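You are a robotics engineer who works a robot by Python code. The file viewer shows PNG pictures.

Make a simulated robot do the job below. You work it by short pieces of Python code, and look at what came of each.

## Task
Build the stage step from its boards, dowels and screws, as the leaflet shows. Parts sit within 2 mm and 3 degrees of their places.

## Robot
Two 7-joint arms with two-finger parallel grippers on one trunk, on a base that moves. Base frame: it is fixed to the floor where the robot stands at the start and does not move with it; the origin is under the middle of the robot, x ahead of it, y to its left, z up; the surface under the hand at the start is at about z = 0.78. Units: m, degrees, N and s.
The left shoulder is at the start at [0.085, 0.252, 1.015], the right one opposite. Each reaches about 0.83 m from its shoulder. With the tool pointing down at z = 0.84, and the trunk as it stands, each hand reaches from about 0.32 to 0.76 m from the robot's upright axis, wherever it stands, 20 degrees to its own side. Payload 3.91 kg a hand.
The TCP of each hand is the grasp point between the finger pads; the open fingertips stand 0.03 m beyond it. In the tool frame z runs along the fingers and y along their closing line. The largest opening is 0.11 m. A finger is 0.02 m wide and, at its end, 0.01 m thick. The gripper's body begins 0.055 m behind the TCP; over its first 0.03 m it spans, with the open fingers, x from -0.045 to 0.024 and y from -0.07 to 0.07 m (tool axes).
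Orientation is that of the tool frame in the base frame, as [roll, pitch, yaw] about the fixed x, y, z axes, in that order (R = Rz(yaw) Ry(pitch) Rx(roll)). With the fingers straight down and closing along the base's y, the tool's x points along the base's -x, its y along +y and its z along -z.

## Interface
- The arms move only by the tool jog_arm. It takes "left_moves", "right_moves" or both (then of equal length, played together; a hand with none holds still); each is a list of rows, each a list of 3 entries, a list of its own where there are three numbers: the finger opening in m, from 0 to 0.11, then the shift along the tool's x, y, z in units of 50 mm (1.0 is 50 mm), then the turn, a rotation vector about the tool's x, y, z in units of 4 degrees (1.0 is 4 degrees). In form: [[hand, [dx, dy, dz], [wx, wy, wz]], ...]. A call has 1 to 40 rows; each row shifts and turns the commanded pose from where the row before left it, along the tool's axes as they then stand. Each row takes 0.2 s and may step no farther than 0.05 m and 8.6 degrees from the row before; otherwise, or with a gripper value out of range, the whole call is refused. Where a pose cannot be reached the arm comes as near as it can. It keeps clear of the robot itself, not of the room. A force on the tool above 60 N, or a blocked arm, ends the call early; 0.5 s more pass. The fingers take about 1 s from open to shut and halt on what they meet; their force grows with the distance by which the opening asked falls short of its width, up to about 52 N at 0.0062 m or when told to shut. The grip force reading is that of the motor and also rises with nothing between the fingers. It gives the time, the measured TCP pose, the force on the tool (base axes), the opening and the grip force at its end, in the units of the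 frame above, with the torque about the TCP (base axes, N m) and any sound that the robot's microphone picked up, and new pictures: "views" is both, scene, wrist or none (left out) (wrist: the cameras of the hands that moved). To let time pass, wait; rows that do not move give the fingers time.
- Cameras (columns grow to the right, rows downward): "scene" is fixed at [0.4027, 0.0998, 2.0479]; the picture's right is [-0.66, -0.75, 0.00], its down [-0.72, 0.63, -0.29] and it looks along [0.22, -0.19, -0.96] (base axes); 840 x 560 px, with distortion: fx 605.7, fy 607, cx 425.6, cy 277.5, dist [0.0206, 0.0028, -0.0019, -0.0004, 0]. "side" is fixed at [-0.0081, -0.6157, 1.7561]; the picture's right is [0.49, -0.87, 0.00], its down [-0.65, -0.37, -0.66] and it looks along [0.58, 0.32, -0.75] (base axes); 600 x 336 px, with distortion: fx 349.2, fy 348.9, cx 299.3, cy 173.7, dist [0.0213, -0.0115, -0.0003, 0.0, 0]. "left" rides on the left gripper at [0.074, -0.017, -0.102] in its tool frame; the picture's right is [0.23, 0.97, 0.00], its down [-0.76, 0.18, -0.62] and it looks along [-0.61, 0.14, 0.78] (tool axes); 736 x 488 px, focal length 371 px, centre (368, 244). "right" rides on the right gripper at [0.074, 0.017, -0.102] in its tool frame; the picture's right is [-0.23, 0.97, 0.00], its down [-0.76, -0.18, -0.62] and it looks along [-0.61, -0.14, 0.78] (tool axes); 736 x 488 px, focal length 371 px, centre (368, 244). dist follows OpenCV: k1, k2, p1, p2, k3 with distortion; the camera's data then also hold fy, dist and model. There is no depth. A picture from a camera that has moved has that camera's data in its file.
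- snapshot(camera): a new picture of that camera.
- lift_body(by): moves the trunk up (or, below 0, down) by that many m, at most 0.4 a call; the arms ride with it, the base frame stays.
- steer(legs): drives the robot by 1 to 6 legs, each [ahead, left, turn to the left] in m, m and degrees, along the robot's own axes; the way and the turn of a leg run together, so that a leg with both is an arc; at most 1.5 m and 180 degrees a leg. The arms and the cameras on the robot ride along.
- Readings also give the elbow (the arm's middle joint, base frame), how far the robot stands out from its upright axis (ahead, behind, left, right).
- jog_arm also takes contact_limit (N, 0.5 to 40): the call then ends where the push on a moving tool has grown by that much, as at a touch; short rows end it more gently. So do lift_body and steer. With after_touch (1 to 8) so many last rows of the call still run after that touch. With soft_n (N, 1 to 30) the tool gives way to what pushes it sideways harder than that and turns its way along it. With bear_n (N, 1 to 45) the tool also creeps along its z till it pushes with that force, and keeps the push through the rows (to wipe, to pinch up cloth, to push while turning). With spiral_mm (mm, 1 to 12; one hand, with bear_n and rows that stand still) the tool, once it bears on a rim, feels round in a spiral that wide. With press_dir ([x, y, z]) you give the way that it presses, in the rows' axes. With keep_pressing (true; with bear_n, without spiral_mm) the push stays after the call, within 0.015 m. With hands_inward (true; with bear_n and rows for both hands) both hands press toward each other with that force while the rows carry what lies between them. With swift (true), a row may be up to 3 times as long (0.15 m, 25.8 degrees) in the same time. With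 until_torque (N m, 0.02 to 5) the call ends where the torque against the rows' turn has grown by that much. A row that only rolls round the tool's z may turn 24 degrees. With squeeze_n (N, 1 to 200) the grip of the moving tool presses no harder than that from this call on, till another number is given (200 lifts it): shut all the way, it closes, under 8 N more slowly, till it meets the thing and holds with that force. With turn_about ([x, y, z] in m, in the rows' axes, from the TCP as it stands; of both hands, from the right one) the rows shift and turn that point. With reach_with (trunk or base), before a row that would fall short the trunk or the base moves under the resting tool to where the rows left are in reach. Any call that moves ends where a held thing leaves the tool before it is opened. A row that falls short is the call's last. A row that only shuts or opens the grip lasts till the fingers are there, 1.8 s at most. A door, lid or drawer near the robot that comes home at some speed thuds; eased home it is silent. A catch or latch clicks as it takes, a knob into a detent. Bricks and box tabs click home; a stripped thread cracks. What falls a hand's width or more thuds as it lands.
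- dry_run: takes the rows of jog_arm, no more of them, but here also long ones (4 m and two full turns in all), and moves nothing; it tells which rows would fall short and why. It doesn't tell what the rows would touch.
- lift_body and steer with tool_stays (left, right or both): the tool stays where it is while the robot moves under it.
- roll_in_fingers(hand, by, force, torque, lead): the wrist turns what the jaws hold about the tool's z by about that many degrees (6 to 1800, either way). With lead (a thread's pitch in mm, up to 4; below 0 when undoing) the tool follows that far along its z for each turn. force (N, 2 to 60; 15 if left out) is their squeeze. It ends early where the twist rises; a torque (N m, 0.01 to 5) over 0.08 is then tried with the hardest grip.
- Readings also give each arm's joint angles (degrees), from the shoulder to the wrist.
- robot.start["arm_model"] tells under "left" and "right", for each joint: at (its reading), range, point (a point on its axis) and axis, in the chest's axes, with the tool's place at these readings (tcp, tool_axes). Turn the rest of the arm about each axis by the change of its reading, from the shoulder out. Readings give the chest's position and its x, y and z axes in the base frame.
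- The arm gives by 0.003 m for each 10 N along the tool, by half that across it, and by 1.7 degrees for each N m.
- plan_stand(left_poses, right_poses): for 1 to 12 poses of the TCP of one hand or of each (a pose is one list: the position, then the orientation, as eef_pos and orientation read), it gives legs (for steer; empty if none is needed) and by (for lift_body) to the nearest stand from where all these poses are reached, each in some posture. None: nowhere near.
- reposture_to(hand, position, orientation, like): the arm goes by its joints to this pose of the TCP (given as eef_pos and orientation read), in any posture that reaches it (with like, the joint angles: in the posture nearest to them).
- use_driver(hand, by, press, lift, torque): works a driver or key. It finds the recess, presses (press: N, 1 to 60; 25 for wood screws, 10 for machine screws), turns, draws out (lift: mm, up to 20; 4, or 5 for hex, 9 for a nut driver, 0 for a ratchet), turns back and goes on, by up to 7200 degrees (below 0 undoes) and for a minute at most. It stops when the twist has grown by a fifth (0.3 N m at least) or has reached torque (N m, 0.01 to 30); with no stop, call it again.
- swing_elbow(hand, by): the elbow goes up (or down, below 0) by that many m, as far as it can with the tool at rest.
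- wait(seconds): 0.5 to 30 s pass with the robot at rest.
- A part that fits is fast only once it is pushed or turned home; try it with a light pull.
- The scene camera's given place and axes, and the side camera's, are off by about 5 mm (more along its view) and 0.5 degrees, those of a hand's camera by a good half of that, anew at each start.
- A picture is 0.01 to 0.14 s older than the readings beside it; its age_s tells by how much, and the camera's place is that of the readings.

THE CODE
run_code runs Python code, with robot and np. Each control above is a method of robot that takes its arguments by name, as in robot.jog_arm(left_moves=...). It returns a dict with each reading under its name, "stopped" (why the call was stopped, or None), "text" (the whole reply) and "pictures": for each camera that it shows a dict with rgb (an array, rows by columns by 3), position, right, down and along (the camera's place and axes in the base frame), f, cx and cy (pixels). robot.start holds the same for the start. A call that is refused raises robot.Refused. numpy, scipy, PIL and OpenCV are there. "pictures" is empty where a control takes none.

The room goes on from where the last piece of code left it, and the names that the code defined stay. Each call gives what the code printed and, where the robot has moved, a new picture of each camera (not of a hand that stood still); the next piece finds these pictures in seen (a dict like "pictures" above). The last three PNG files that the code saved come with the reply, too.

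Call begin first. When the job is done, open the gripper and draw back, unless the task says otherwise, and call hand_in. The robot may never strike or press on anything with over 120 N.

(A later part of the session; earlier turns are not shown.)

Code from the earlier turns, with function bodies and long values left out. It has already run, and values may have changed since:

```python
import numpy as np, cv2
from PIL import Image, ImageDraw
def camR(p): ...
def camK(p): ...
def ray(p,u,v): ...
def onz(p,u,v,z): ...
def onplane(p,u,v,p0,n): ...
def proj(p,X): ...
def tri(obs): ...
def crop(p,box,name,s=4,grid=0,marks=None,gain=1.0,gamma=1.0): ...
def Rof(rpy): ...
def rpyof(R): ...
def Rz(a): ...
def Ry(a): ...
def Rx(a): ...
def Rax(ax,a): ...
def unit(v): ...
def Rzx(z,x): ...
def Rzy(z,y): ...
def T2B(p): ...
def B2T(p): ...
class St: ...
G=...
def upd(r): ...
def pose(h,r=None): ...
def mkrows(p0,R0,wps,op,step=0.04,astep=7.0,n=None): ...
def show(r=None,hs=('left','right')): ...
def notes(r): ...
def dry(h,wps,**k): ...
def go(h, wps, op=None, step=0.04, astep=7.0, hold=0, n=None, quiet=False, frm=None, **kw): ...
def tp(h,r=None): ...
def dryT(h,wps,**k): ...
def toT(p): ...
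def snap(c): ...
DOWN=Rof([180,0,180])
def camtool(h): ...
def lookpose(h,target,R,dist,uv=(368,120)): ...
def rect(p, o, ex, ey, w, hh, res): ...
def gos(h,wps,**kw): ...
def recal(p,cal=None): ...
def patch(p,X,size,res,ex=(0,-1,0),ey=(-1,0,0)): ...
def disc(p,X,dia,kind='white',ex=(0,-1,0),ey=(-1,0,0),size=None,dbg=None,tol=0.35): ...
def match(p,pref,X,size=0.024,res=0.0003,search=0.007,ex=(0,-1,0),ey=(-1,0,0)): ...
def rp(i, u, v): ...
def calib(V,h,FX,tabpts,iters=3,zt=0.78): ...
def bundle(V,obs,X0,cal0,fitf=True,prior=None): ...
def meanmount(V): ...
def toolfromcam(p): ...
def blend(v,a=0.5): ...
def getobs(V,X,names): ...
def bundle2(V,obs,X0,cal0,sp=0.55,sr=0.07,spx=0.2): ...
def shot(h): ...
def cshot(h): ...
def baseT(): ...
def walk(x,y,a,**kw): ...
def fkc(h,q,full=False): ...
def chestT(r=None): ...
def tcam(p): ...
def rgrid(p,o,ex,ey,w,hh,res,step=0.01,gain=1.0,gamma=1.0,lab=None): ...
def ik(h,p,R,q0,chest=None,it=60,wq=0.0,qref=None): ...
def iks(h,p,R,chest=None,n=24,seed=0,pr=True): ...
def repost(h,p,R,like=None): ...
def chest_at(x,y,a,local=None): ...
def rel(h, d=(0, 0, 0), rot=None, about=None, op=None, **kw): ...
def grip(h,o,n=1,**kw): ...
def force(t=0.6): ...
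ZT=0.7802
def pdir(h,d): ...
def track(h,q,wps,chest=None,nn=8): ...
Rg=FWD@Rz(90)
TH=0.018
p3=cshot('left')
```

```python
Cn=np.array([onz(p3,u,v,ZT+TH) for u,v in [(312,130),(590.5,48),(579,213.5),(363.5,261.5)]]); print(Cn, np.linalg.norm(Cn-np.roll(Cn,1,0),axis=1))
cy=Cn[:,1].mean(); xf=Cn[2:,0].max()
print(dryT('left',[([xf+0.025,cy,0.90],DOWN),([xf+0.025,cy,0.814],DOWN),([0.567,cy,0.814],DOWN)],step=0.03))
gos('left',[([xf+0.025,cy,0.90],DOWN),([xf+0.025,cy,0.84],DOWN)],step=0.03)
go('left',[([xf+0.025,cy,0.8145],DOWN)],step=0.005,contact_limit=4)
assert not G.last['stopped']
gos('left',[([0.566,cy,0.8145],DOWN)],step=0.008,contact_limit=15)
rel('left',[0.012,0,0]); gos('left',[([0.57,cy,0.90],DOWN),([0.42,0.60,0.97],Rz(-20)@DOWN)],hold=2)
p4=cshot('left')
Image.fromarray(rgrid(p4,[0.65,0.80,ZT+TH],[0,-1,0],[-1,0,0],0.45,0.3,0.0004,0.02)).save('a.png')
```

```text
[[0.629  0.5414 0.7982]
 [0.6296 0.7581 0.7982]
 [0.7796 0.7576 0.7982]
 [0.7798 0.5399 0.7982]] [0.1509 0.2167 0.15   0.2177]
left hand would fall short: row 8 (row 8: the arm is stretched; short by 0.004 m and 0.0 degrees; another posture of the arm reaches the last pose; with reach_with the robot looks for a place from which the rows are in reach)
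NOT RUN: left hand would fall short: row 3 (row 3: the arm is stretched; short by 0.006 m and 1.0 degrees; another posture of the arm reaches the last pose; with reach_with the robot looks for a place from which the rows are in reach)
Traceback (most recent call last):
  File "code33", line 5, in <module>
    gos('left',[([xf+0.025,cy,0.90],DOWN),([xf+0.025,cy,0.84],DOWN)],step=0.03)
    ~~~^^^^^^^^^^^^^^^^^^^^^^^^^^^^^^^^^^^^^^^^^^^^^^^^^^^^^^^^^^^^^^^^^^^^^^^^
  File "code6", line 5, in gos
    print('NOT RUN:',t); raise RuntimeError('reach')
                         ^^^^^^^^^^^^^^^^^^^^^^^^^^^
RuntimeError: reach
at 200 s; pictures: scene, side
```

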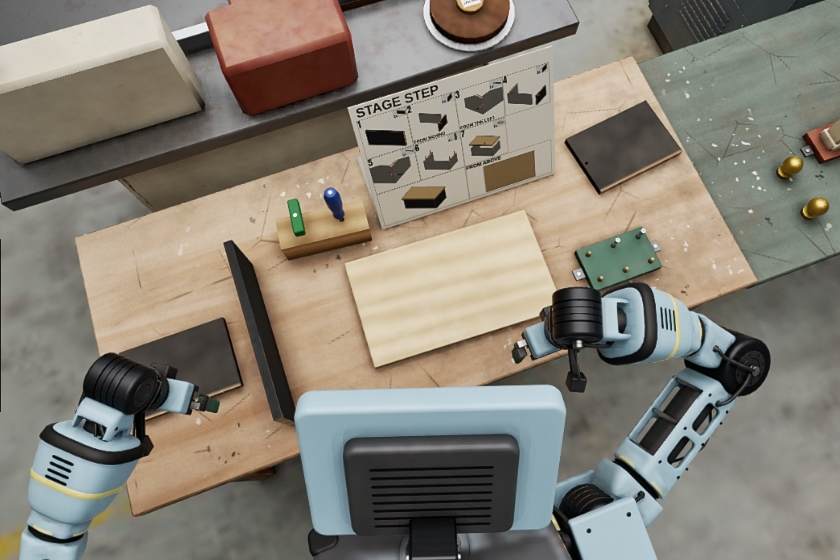

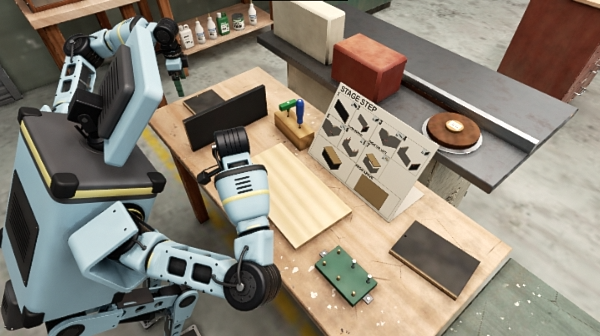

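```python
walk(0.125,0.37,0)
gos('left',[([0.70,cy,0.99],DOWN),([xf+0.022,cy,0.88],DOWN),([xf+0.022,cy,0.84],DOWN)],step=0.03)
go('left',[([xf+0.022,cy,0.8145],DOWN)],step=0.005,contact_limit=4)
assert not G.last['stopped']
gos('left',[([0.566,cy,0.8145],DOWN)],step=0.008,contact_limit=15)
rel('left',[0.012,0,0]); gos('left',[([0.57,cy,0.90],DOWN),([0.56,cy,1.0],DOWN)],hold=2)
walk(-0.17,0.42,0)
gos('left',[([0.36,0.62,0.96],DOWN)],hold=2)
p4=cshot('left')
Image.fromarray(rgrid(p4,[0.65,0.80,ZT+TH],[0,-1,0],[-1,0,0],0.45,0.3,0.0004,0.02)).save('a.png')
```

```text
base [ 0.1229  0.3664 -0.1   ] None []
left T [0.802  0.6514 0.8399] z [ 0.002 -0.    -1.   ] y [ 0.002  1.    -0.   ] F_T [ 0.3 -0.2  0.1] M_T [ 0.01  0.   -0.02] w 0.1099 gf 0.1 q [135.0, 28.7, -108.3, 55.8, 104.9, -83.7, 24.9]
  t 204.7 stopped None base [0.2462, 0.2984, -21.1] trunk [-0.275, 0.239] ["left joints allow a turn about the tool's z of: [190.0, -150.0]"]
left T [0.8008 0.6494 0.8131] z [ 0.002 -0.002 -1.   ] y [ 0.002  1.    -0.002] F_T [-0.  -0.4 -1. ] M_T [ 0.01 -0.03  0.02] w 0.1099 gf 0.0 q [132.5, 28.6, -108.2, 56.2, 103.7, -81.5, 25.5]
  t 206.3 stopped None base [0.2462, 0.2984, -21.1] trunk [-0.271, 0.243] ["left joints allow a turn about the tool's z of: [190.0, -150.0]"]
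left T [0.5688 0.6473 0.8161] z [-0. -0. -1.] y [ 0.002  1.    -0.   ] F_T [0.7 0.5 0.1] M_T [-0.03 -0.02  0.03] w 0.1099 gf 0.0 q [140.7, 60.3, -111.0, 122.3, 93.0, -79.8, 60.3]
  t 216.1 stopped None base [0.2462, 0.2984, -21.1] trunk [-0.271, 0.243] ["left joints allow a turn about the tool's z of: [230.0, -110.0]"]
left T [0.5813 0.6482 0.817 ] z [-0.003 -0.    -1.   ] y [-0.  1. -0.] F_T [-0.2 -0.4  0.7] M_T [0.01 0.   0.  ] w 0.1099 gf 0.1 q [140.1, 59.1, -110.5, 119.5, 93.5, -79.9, 58.8]
  t 216.7 stopped None base [0.2462, 0.2984, -21.1] trunk [-0.278, 0.237] ["left joints allow a turn about the tool's z of: [230.0, -110.0]"]
left T [0.5599 0.6497 1.0007] z [-0.002 -0.002 -1.   ] y [-0.     1.    -0.002] F_T [0.  0.2 0.4] M_T [-0.   -0.02  0.  ] w 0.1099 gf 0.2 q [157.7, 58.7, -97.4, 115.6, 114.4, -101.1, 58.2]
  t 218.5 stopped None base [0.2462, 0.2984, -21.1] trunk [-0.278, 0.237] ['left_mean force: [-0.2, 0.38, 0.8]', 'right_mean force: [0.15, -0.11, -0.43]', "left joints allow a turn about the tool's z of: [230.0, -110.0]"]
base [-0.172  0.421  0.   ] None []
left T [0.3617 0.6218 0.9584] z [-0.    -0.003 -1.   ] y [ 0.002  1.    -0.003] F_T [-0.4  0.2  0.8] M_T [-0.03 -0.   -0.02] w 0.1099 gf 0.0 q [149.0, 39.8, -99.9, 97.4, 109.0, -93.3, 56.7]
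  t 222.1 stopped None base [-0.0102, 0.455, -21.0] trunk [-0.275, 0.24] ['left_mean force: [0.39, -0.49, 0.19]', 'right_mean force: [-0.45, 0.08, 0.34]', "left joints allow a turn about the tool's z of: [230.0, -120.0]"]
at 222 s; pictures: scene, right, left, side, a.png
```

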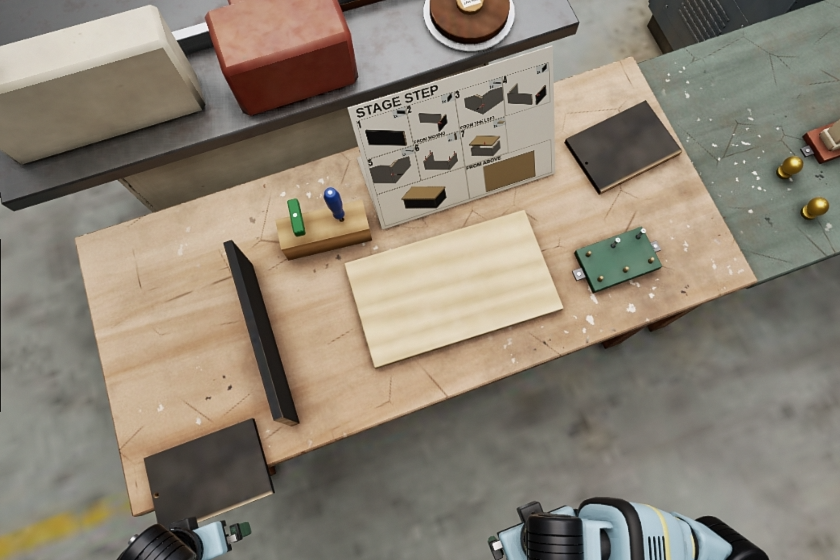

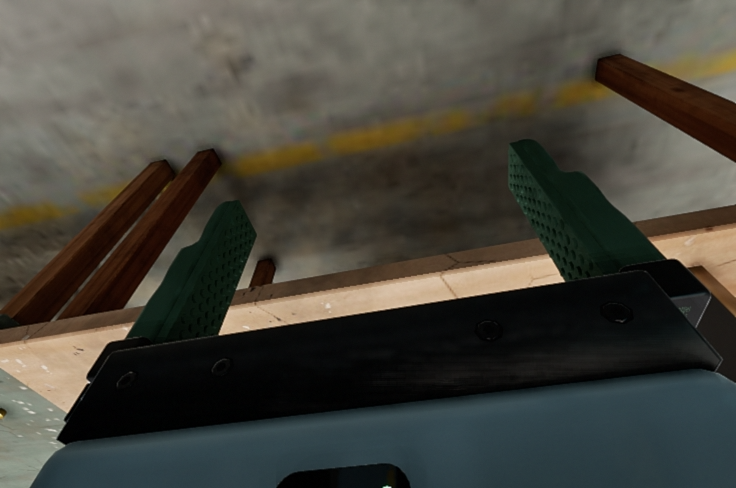

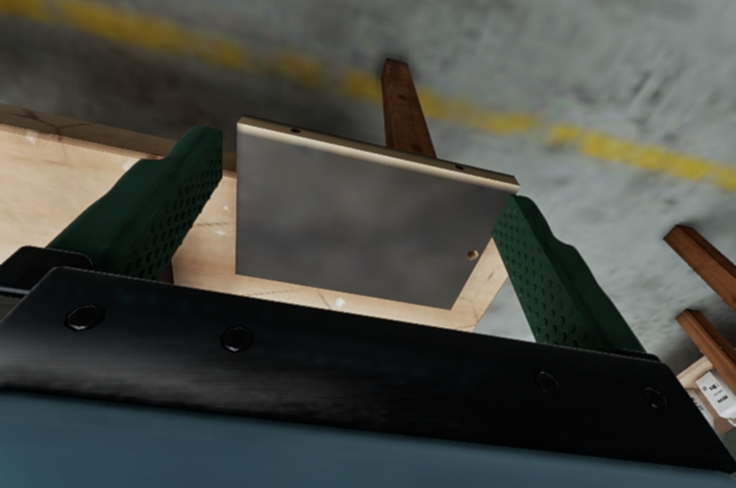

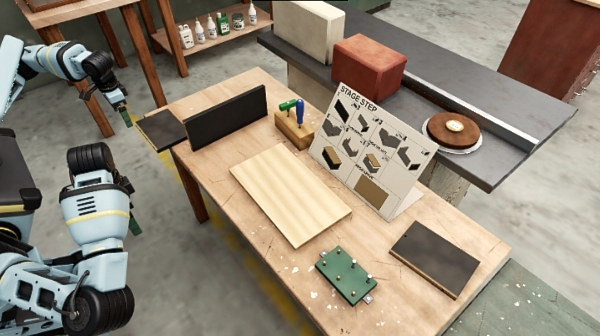

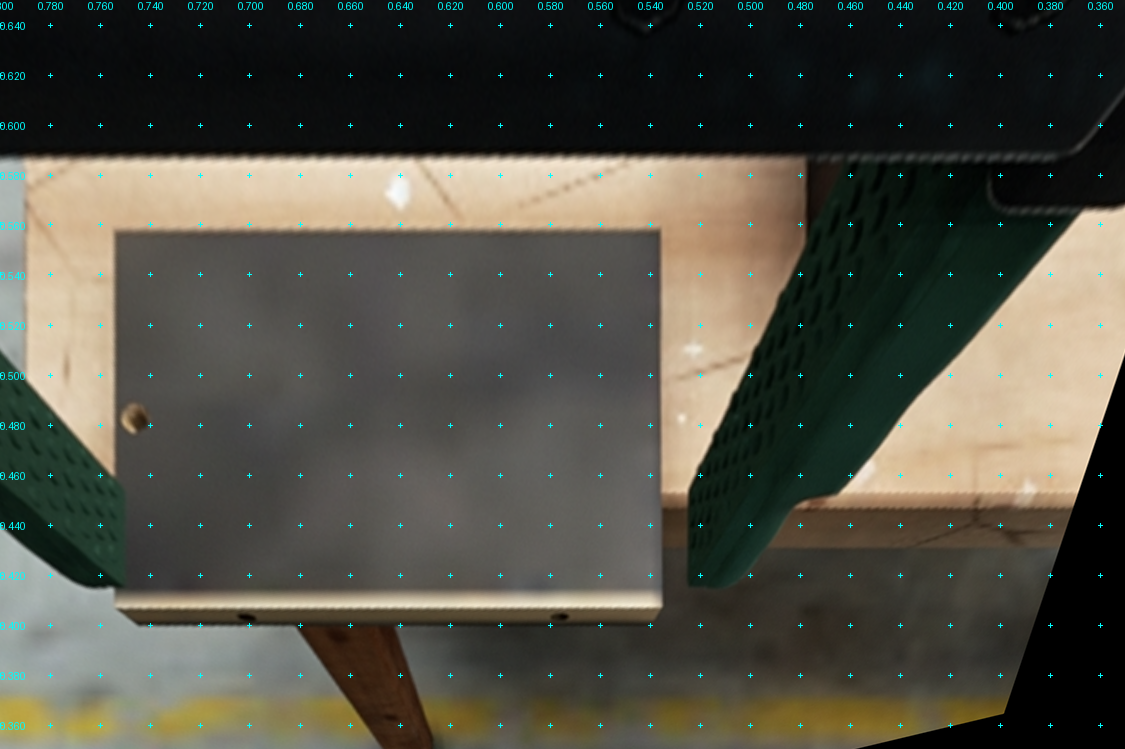

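```python
gos('left',[([0.40,0.50,0.95],Ry(-35)@DOWN),([0.435,0.47,0.90],Ry(-45)@DOWN)],hold=3)
pe1=cshot('left')
gos('left',[([0.43,0.50,0.99],Rz(-25)@Ry(-15)@DOWN)],hold=3)
pe2=cshot('left')
crop(pe1,(200,0,560,300),'a.png',3.5,20,gain=1.5)
crop(pe2,(200,0,560,300),'b.png',3.5,20,gain=1.5)
```

```text
left T [0.4344 0.4699 0.8985] z [ 0.708  0.003 -0.706] y [-0.     1.     0.004] F_T [-0.6 -0.3  1.5] M_T [ 0.02  0.02 -0.03] w 0.1099 gf 0.1 q [144.4, 19.8, -109.4, 105.6, 57.6, -72.0, 95.3]
  t 224.3 stopped None base [-0.0101, 0.455, -21.0] trunk [-0.275, 0.24] ['left_mean force: [-0.04, -0.7, -0.15]', 'right_mean force: [0.1, -0.16, 0.25]', "left joints allow a turn about the tool's z of: [280.0, -150.0]"]
left T [0.4321 0.4989 0.9931] z [ 0.233 -0.112 -0.966] y [ 0.42   0.907 -0.003] F_T [1.2 0.  0.3] M_T [-0.02  0.02 -0.02] w 0.1099 gf 0.0 q [149.1, 22.2, -97.2, 82.6, 103.3, -82.7, 35.3]
  t 226.2 stopped None base [-0.0101, 0.455, -21.0] trunk [-0.275, 0.24] ['left_mean force: [0.06, 0.36, 0.1]', 'right_mean force: [-0.18, -0.13, 0.31]', "left joints allow a turn about the tool's z of: [200.0, -140.0]"]
at 226 s; pictures: scene, left, side, a.png, b.png
```

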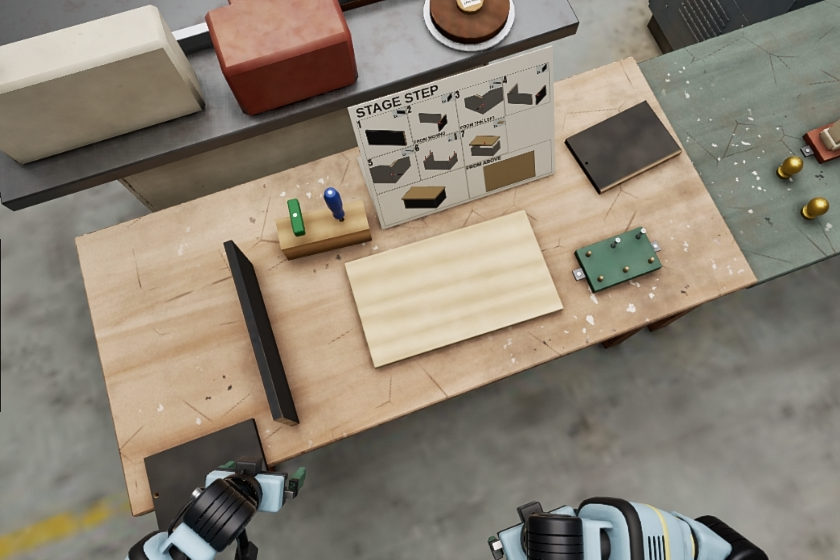

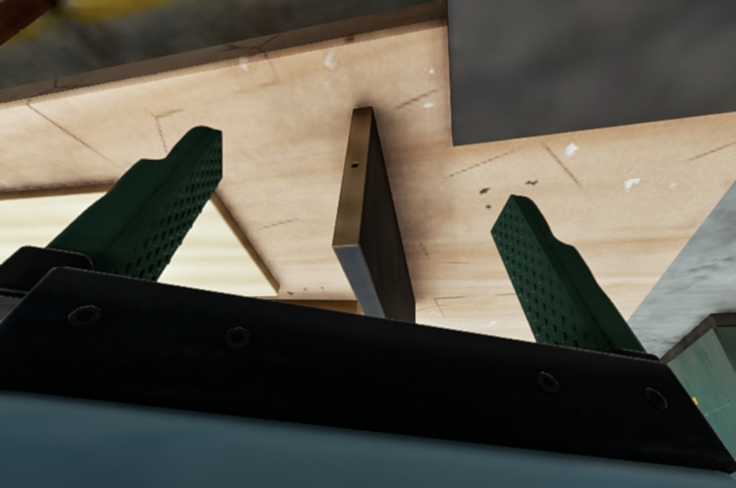

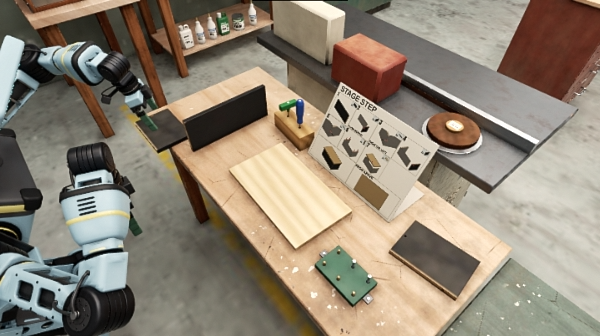

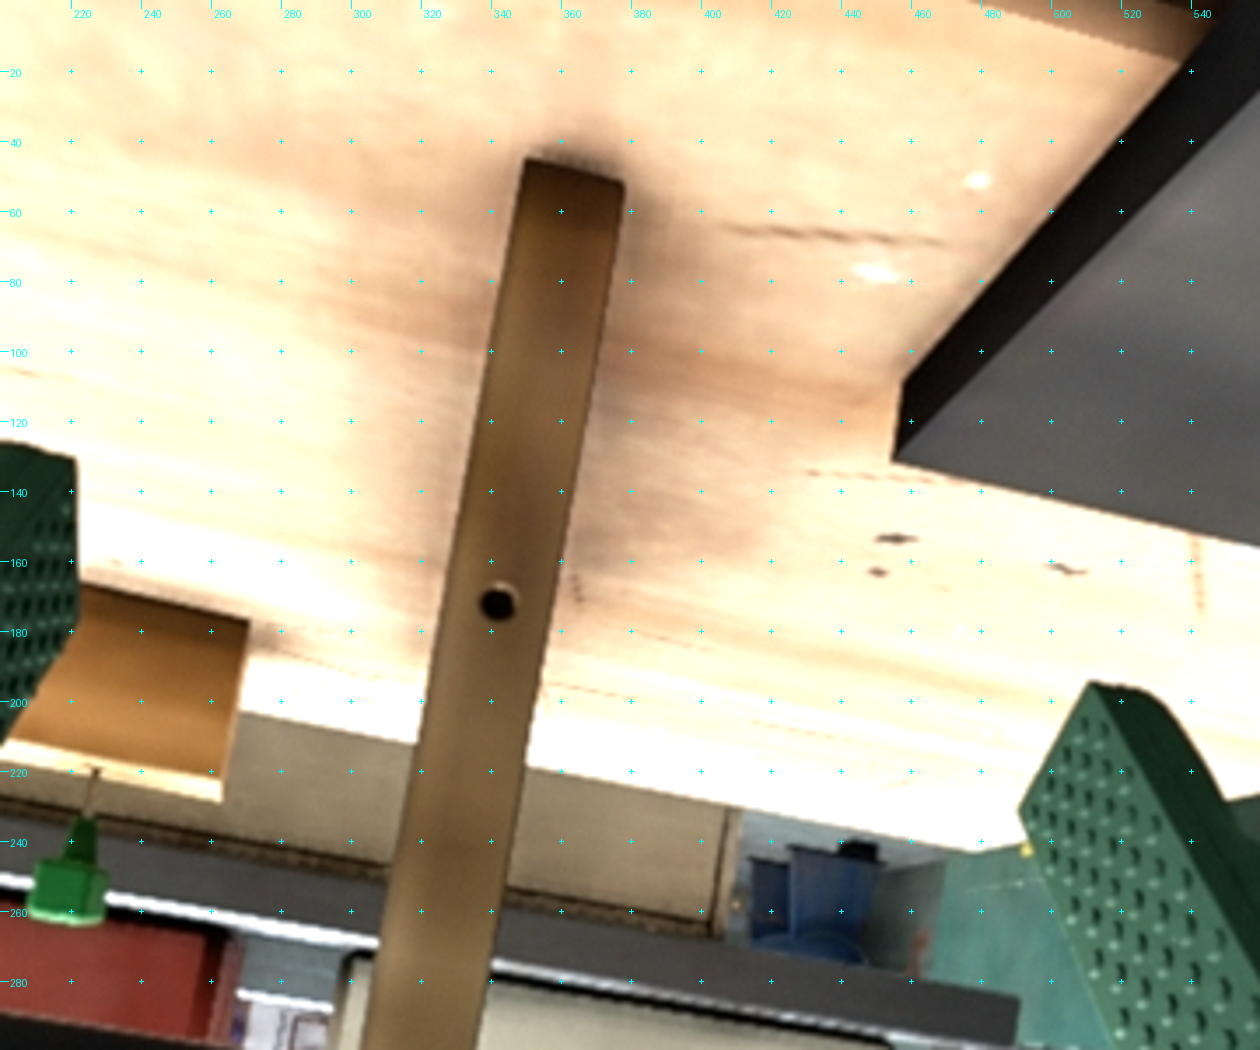

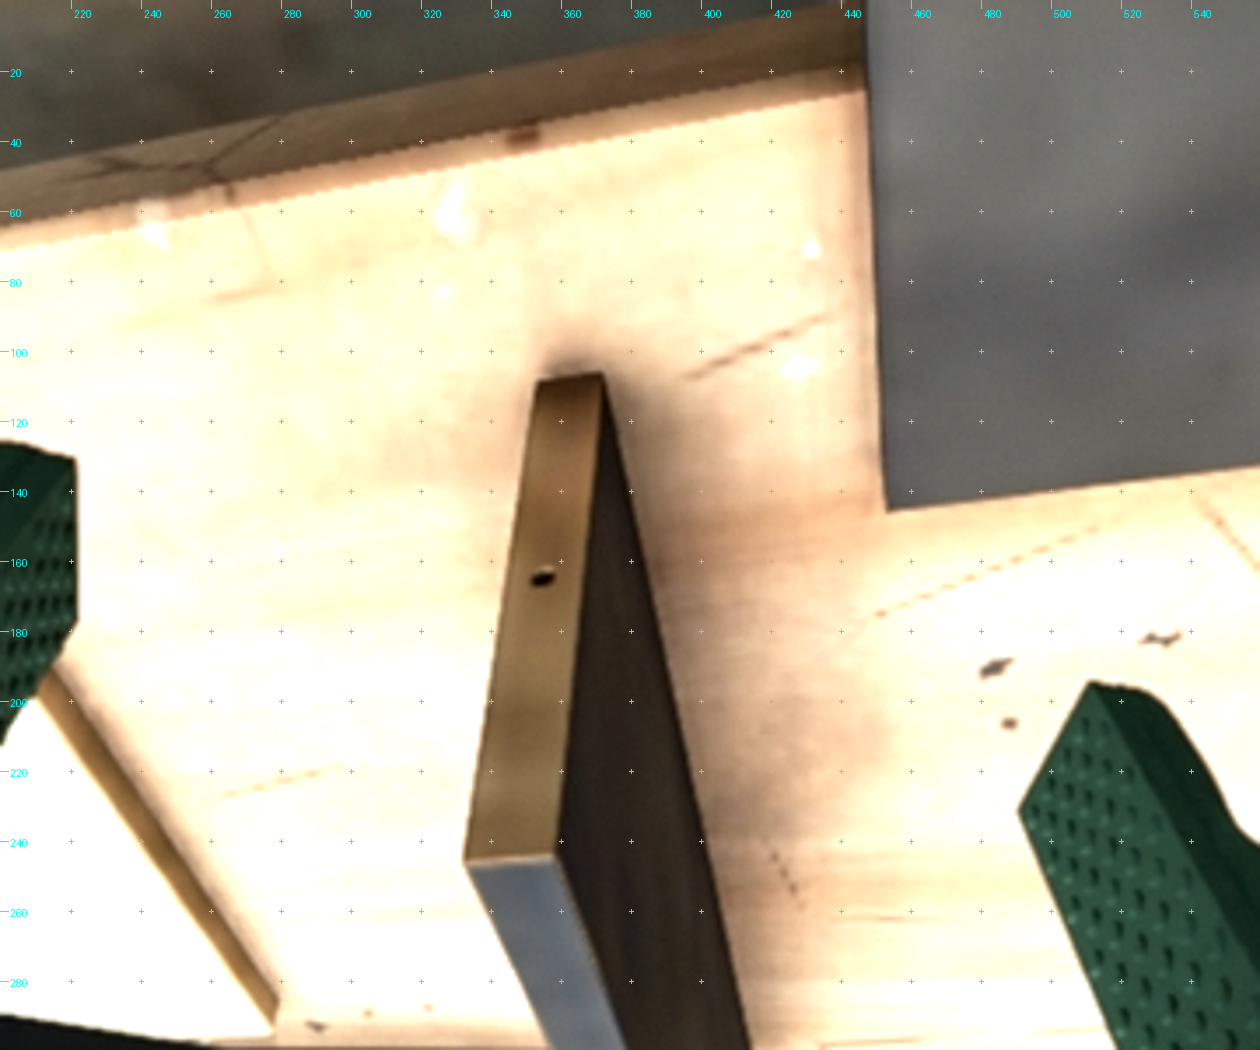

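```python
print('hole',tri([(pe1,342.2,171.5),(pe2,354.8,164.2)]))
print('bl',onz(pe1,349.7,44.8,ZT),onz(pe2,353,108.2,ZT)); print('br',onz(pe1,378,51.5,ZT),onz(pe2,371.8,106,ZT))
print('top',onz(pe2,332.3,245.5,ZT+0.15),onz(pe2,358,244.2,ZT+0.15))
print('side edge',onz(pe1,457.5,108,ZT), onplane(pe1,454,131,onz(pe1,457.5,108,ZT),[1,0,0]))
a=rgrid(pe1,[0.519,0.49,0.90],[0,-1,0],[0,0,-1],0.06,0.13,0.00015,0.005,gain=1.5)
b=rgrid(pe2,[0.519,0.49,0.90],[0,-1,0],[0,0,-1],0.06,0.13,0.00015,0.005,gain=1.5)
Image.fromarray(np.hstack([a,b])).save('a.png')
```

```text
hole (array([0.5192, 0.4606, 0.8553]), [0.0004364663600689668, 0.00043646636006900493])
bl [0.5187 0.4524 0.7802] [0.5198 0.4517 0.7802]
br [0.5181 0.4693 0.7802] [0.5204 0.4685 0.7802]
top [0.5204 0.4518 0.9302] [0.521  0.4686 0.9302]
side edge [0.5576 0.5357 0.7802] [0.5576 0.5356 0.7977]
at 226 s; pictures: a.png
```

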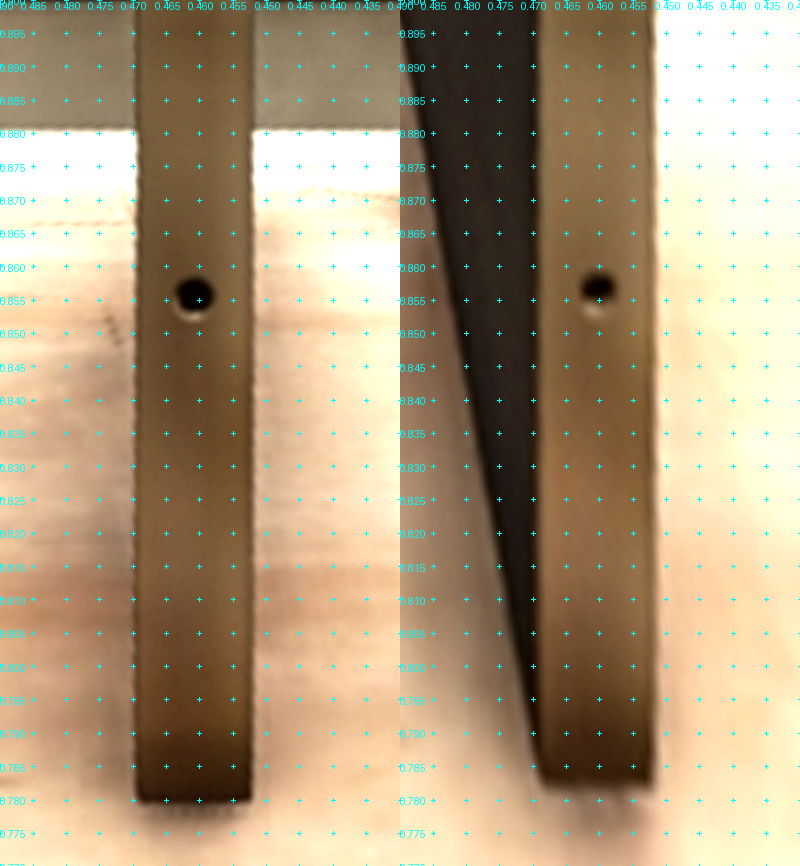

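```python
HF=np.array([0.5193,0.4604,0.8553])
gos('left',[([0.36,0.60,1.0],Rz(-50)@DOWN),([0.33,0.645,0.98],Ry(90)@Rg),([0.34,0.645,0.91],Ry(30)@Rg),([0.35,0.645,ZT+0.009],Rg)],op=0.06,hold=2)
go('left',[([0.4265,0.645,ZT+0.009],Rg)],step=0.008,contact_limit=5,hold=1)
assert not G.last['stopped']
grip('left',0.022,n=2)
grip('left',0.0,n=3)
pgrip=tp('left')
rel('left',[0,0,0.03],step=0.005,hold=2)
force()
```

```text
left T [0.3479 0.6467 0.7888] z [ 1.    -0.003 -0.002] y [ 0.002 -0.     1.   ] F_T [0.3 0.6 0.2] M_T [-0.    0.03  0.01] w 0.0603 gf 0.1 q [107.5, 52.3, -119.5, 129.0, -39.3, -88.2, 24.3]
  t 231.9 stopped None base [-0.0102, 0.455, -21.0] trunk [-0.275, 0.24] ['left_mean force: [0.16, -0.14, 0.27]', 'right_mean force: [-0.37, -0.04, 0.17]', "left joints allow a turn about the tool's z of: [210.0, -270.0]"]
left T [0.427  0.6451 0.7885] z [ 1.     0.005 -0.002] y [ 0.002 -0.002  1.   ] F_T [-0.7 -0.5 -0.1] M_T [ 0.    0.   -0.02] w 0.0603 gf 0.1 q [110.8, 47.4, -116.0, 115.7, -32.7, -79.0, 27.7]
  t 235.5 stopped None base [-0.0101, 0.455, -21.0] trunk [-0.275, 0.24] ["left joints allow a turn about the tool's z of: [220.0, -280.0]"]
left T [0.427  0.645  0.7885] z [ 1.     0.005 -0.002] y [ 0.002 -0.002  1.   ] F_T [-0.1 -0.7  0. ] M_T [-0.02 -0.02  0.  ] w 0.0222 gf 0.0 q [110.8, 47.4, -116.0, 115.7, -32.7, -79.0, 27.7]
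  t 236.6 stopped None base [-0.0101, 0.455, -21.0] trunk [-0.275, 0.24] ['left_mean force: [-0.07, -0.04, -0.31]', 'right_mean force: [0.0, -0.05, -0.02]', "left joints allow a turn about the tool's z of: [220.0, -280.0]"]
left T [0.427  0.645  0.7886] z [ 1.     0.005 -0.002] y [ 0.002 -0.002  1.   ] F_T [ 1.3 -0.3  0.6] M_T [-0.04 -0.18  0.01] w 0.0176 gf 52.0 q [110.8, 47.4, -116.0, 115.7, -32.7, -79.0, 27.7]
  t 237.6 stopped None base [-0.0101, 0.455, -21.0] trunk [-0.275, 0.24] ['left_mean force: [-0.01, 0.0, 0.48]', 'right_mean force: [-0.01, -0.09, 0.16]', "left joints allow a turn about the tool's z of: [220.0, -280.0]"]
left T [0.4271 0.6444 0.8187] z [ 1.     0.007 -0.002] y [0.002 0.    1.   ] F_T [ 1.1  0.4 -2.8] M_T [-0.01  0.21 -0.01] w 0.0176 gf 52.0 q [114.2, 49.2, -114.7, 119.5, -29.2, -78.7, 24.5]
  t 239.3 stopped None base [-0.0101, 0.455, -21.0] trunk [-0.275, 0.24] ['left_mean force: [-0.06, 0.39, -4.18]', 'right_mean force: [0.36, 0.23, 0.42]', "left joints allow a turn about the tool's z of: [220.0, -280.0]"]
left F [ 0.1  0.  -3.8] M [-0.01  0.27  0.  ] right F [-0.  0. -0.] M [-0.03 -0.   -0.02]
at 240 s; pictures: scene, left, side
```

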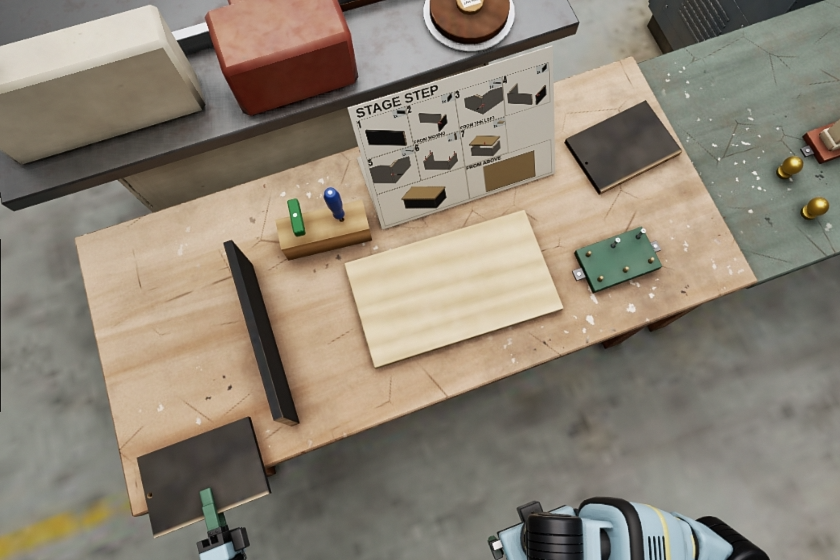

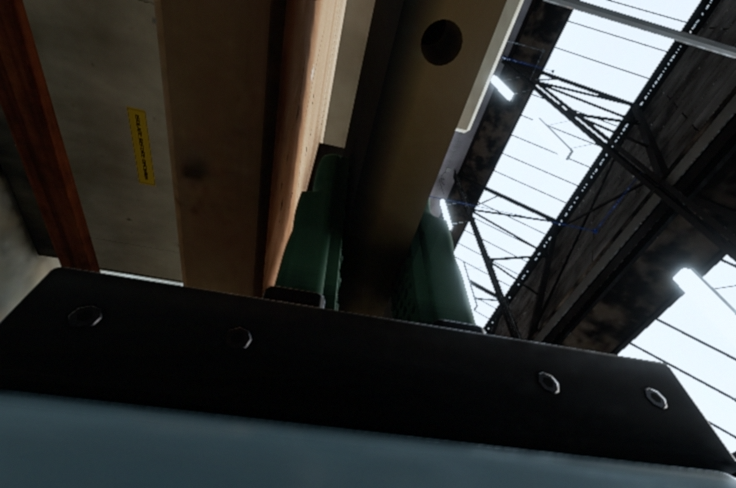

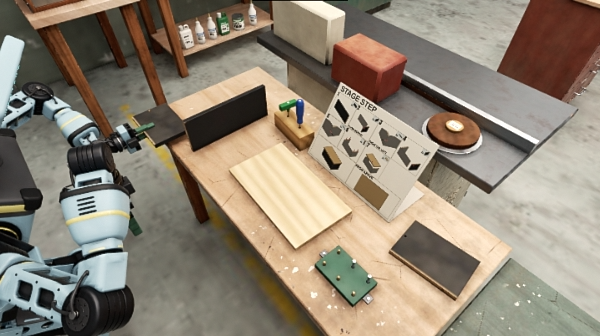

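```python
RS=Rz(90)@DOWN
gos('left',[([0.41,0.645,0.92],Rg),([0.37,0.63,1.0],Ry(90)@Rg),([0.36,0.62,0.99],DOWN),([0.36,0.60,0.98],RS)],step=0.02,astep=4,hold=1)
walk(-0.02,0.38,0)
gos('left',[([0.49,0.5616,0.96],RS),([0.50,0.5616,0.918],RS)],step=0.01,hold=2)
Rr=Rz(65)@Ry(-25)@DOWN
pp,_=lookpose('right',[0.51,0.452,0.88],Rr,0.25); print(pp)
print(dryT('right',[([0.38,0.2,1.0],Rz(40)@DOWN),(pp,Rr)],step=0.05,astep=8))
```

```text
left T [0.3598 0.5987 0.9831] z [ 0.002  0.005 -1.   ] y [-1.     0.005 -0.002] F_T [-0.2 -0.2 -3.9] M_T [-0.02 -0.02  0.02] w 0.0176 gf 52.5 q [155.0, 35.4, -104.4, 95.4, 114.1, -91.8, 146.9]
  t 255.7 stopped None base [-0.0101, 0.455, -21.0] trunk [-0.275, 0.24] ["left joints allow a turn about the tool's z of: [320.0, -30.0]"]
base [-0.016  0.379 -0.1  ] None []
left T [0.5025 0.5636 0.9168] z [-0.    -0.002 -1.   ] y [-1. -0.  0.] F_T [ 1.2 -0.1 -4.6] M_T [ 0.02 -0.   -0.03] w 0.0176 gf 51.7 q [149.4, 38.8, -106.3, 102.6, 108.4, -85.5, 150.5]
  t 259.7 stopped None base [0.1213, 0.3593, -21.1] trunk [-0.274, 0.241] ['left_mean force: [0.19, -0.18, -3.9]', 'right_mean force: [-0.16, 0.05, 0.14]', "left joints allow a turn about the tool's z of: [320.0, -20.0]"]
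[0.4779 0.3944 0.9942]
every row is in reach
at 260 s; pictures: scene, right, left, side
```

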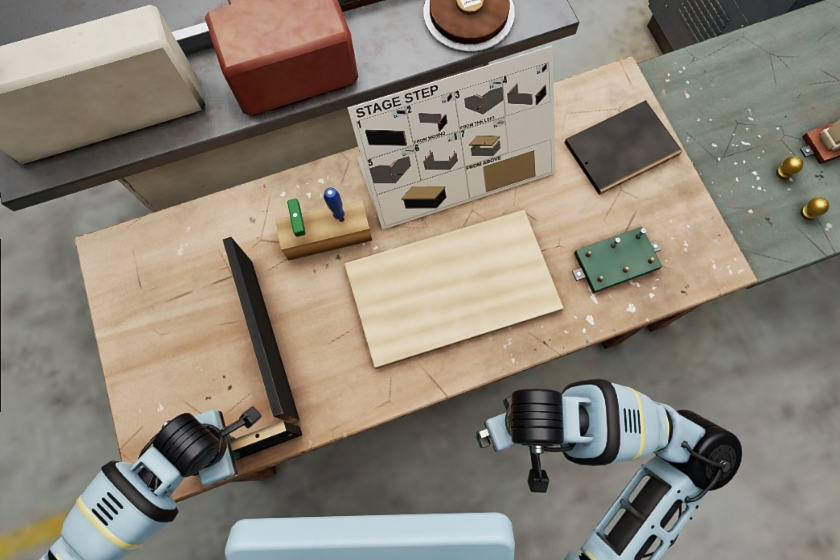

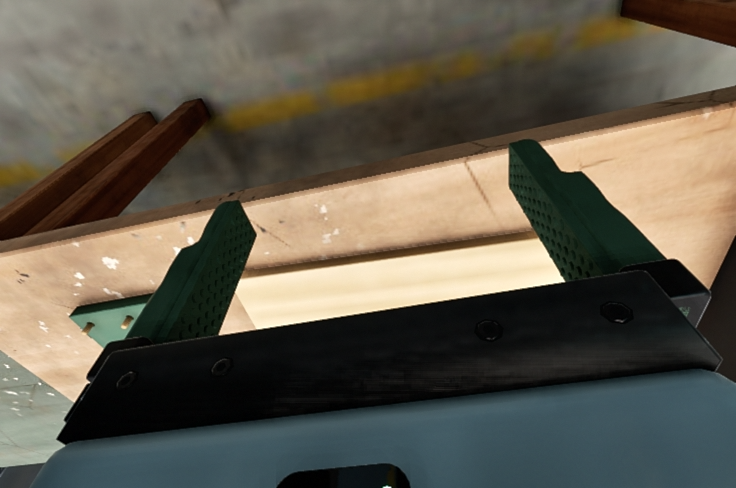

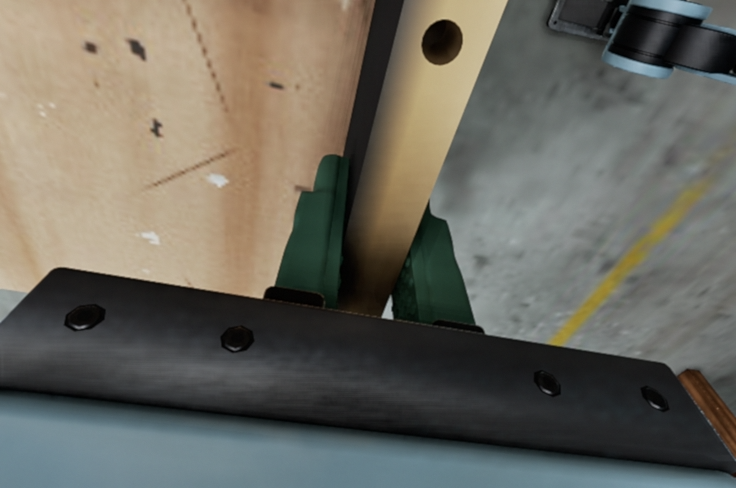

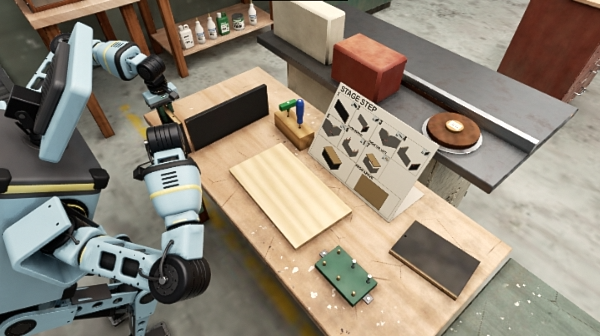

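```python
Rr=Rz(65)@Ry(-35)@DOWN
pp,_=lookpose('right',[0.51,0.452,0.86],Rr,0.27,uv=(368,140)); print(pp)
gos('right',[([0.38,0.2,1.0],Rz(40)@DOWN),(pp,Rr)],step=0.03,hold=3)
pj=cshot('right')
crop(pj,(200,0,560,300),'a.png',3.5,20,gain=1.5,gamma=0.8)
```

```text
[0.4561 0.358  0.9617]
right T [0.4559 0.358  0.9608] z [ 0.242  0.52  -0.819] y [-0.906  0.423  0.001] F_T [-0.6 -0.2  0. ] M_T [-0.04 -0.05 -0.01] w 0.1102 gf 0.1 q [127.0, 33.2, -72.5, 118.3, -92.3, 72.8, -158.3]
  t 263.0 stopped None base [0.1213, 0.3593, -21.1] trunk [-0.274, 0.241] ['left_mean force: [0.23, -0.18, -3.61]', 'right_mean force: [0.5, 0.35, -0.17]', "right joints allow a turn about the tool's z of: [330.0, -10.0]"]
at 263 s; pictures: scene, right, side, a.png
```

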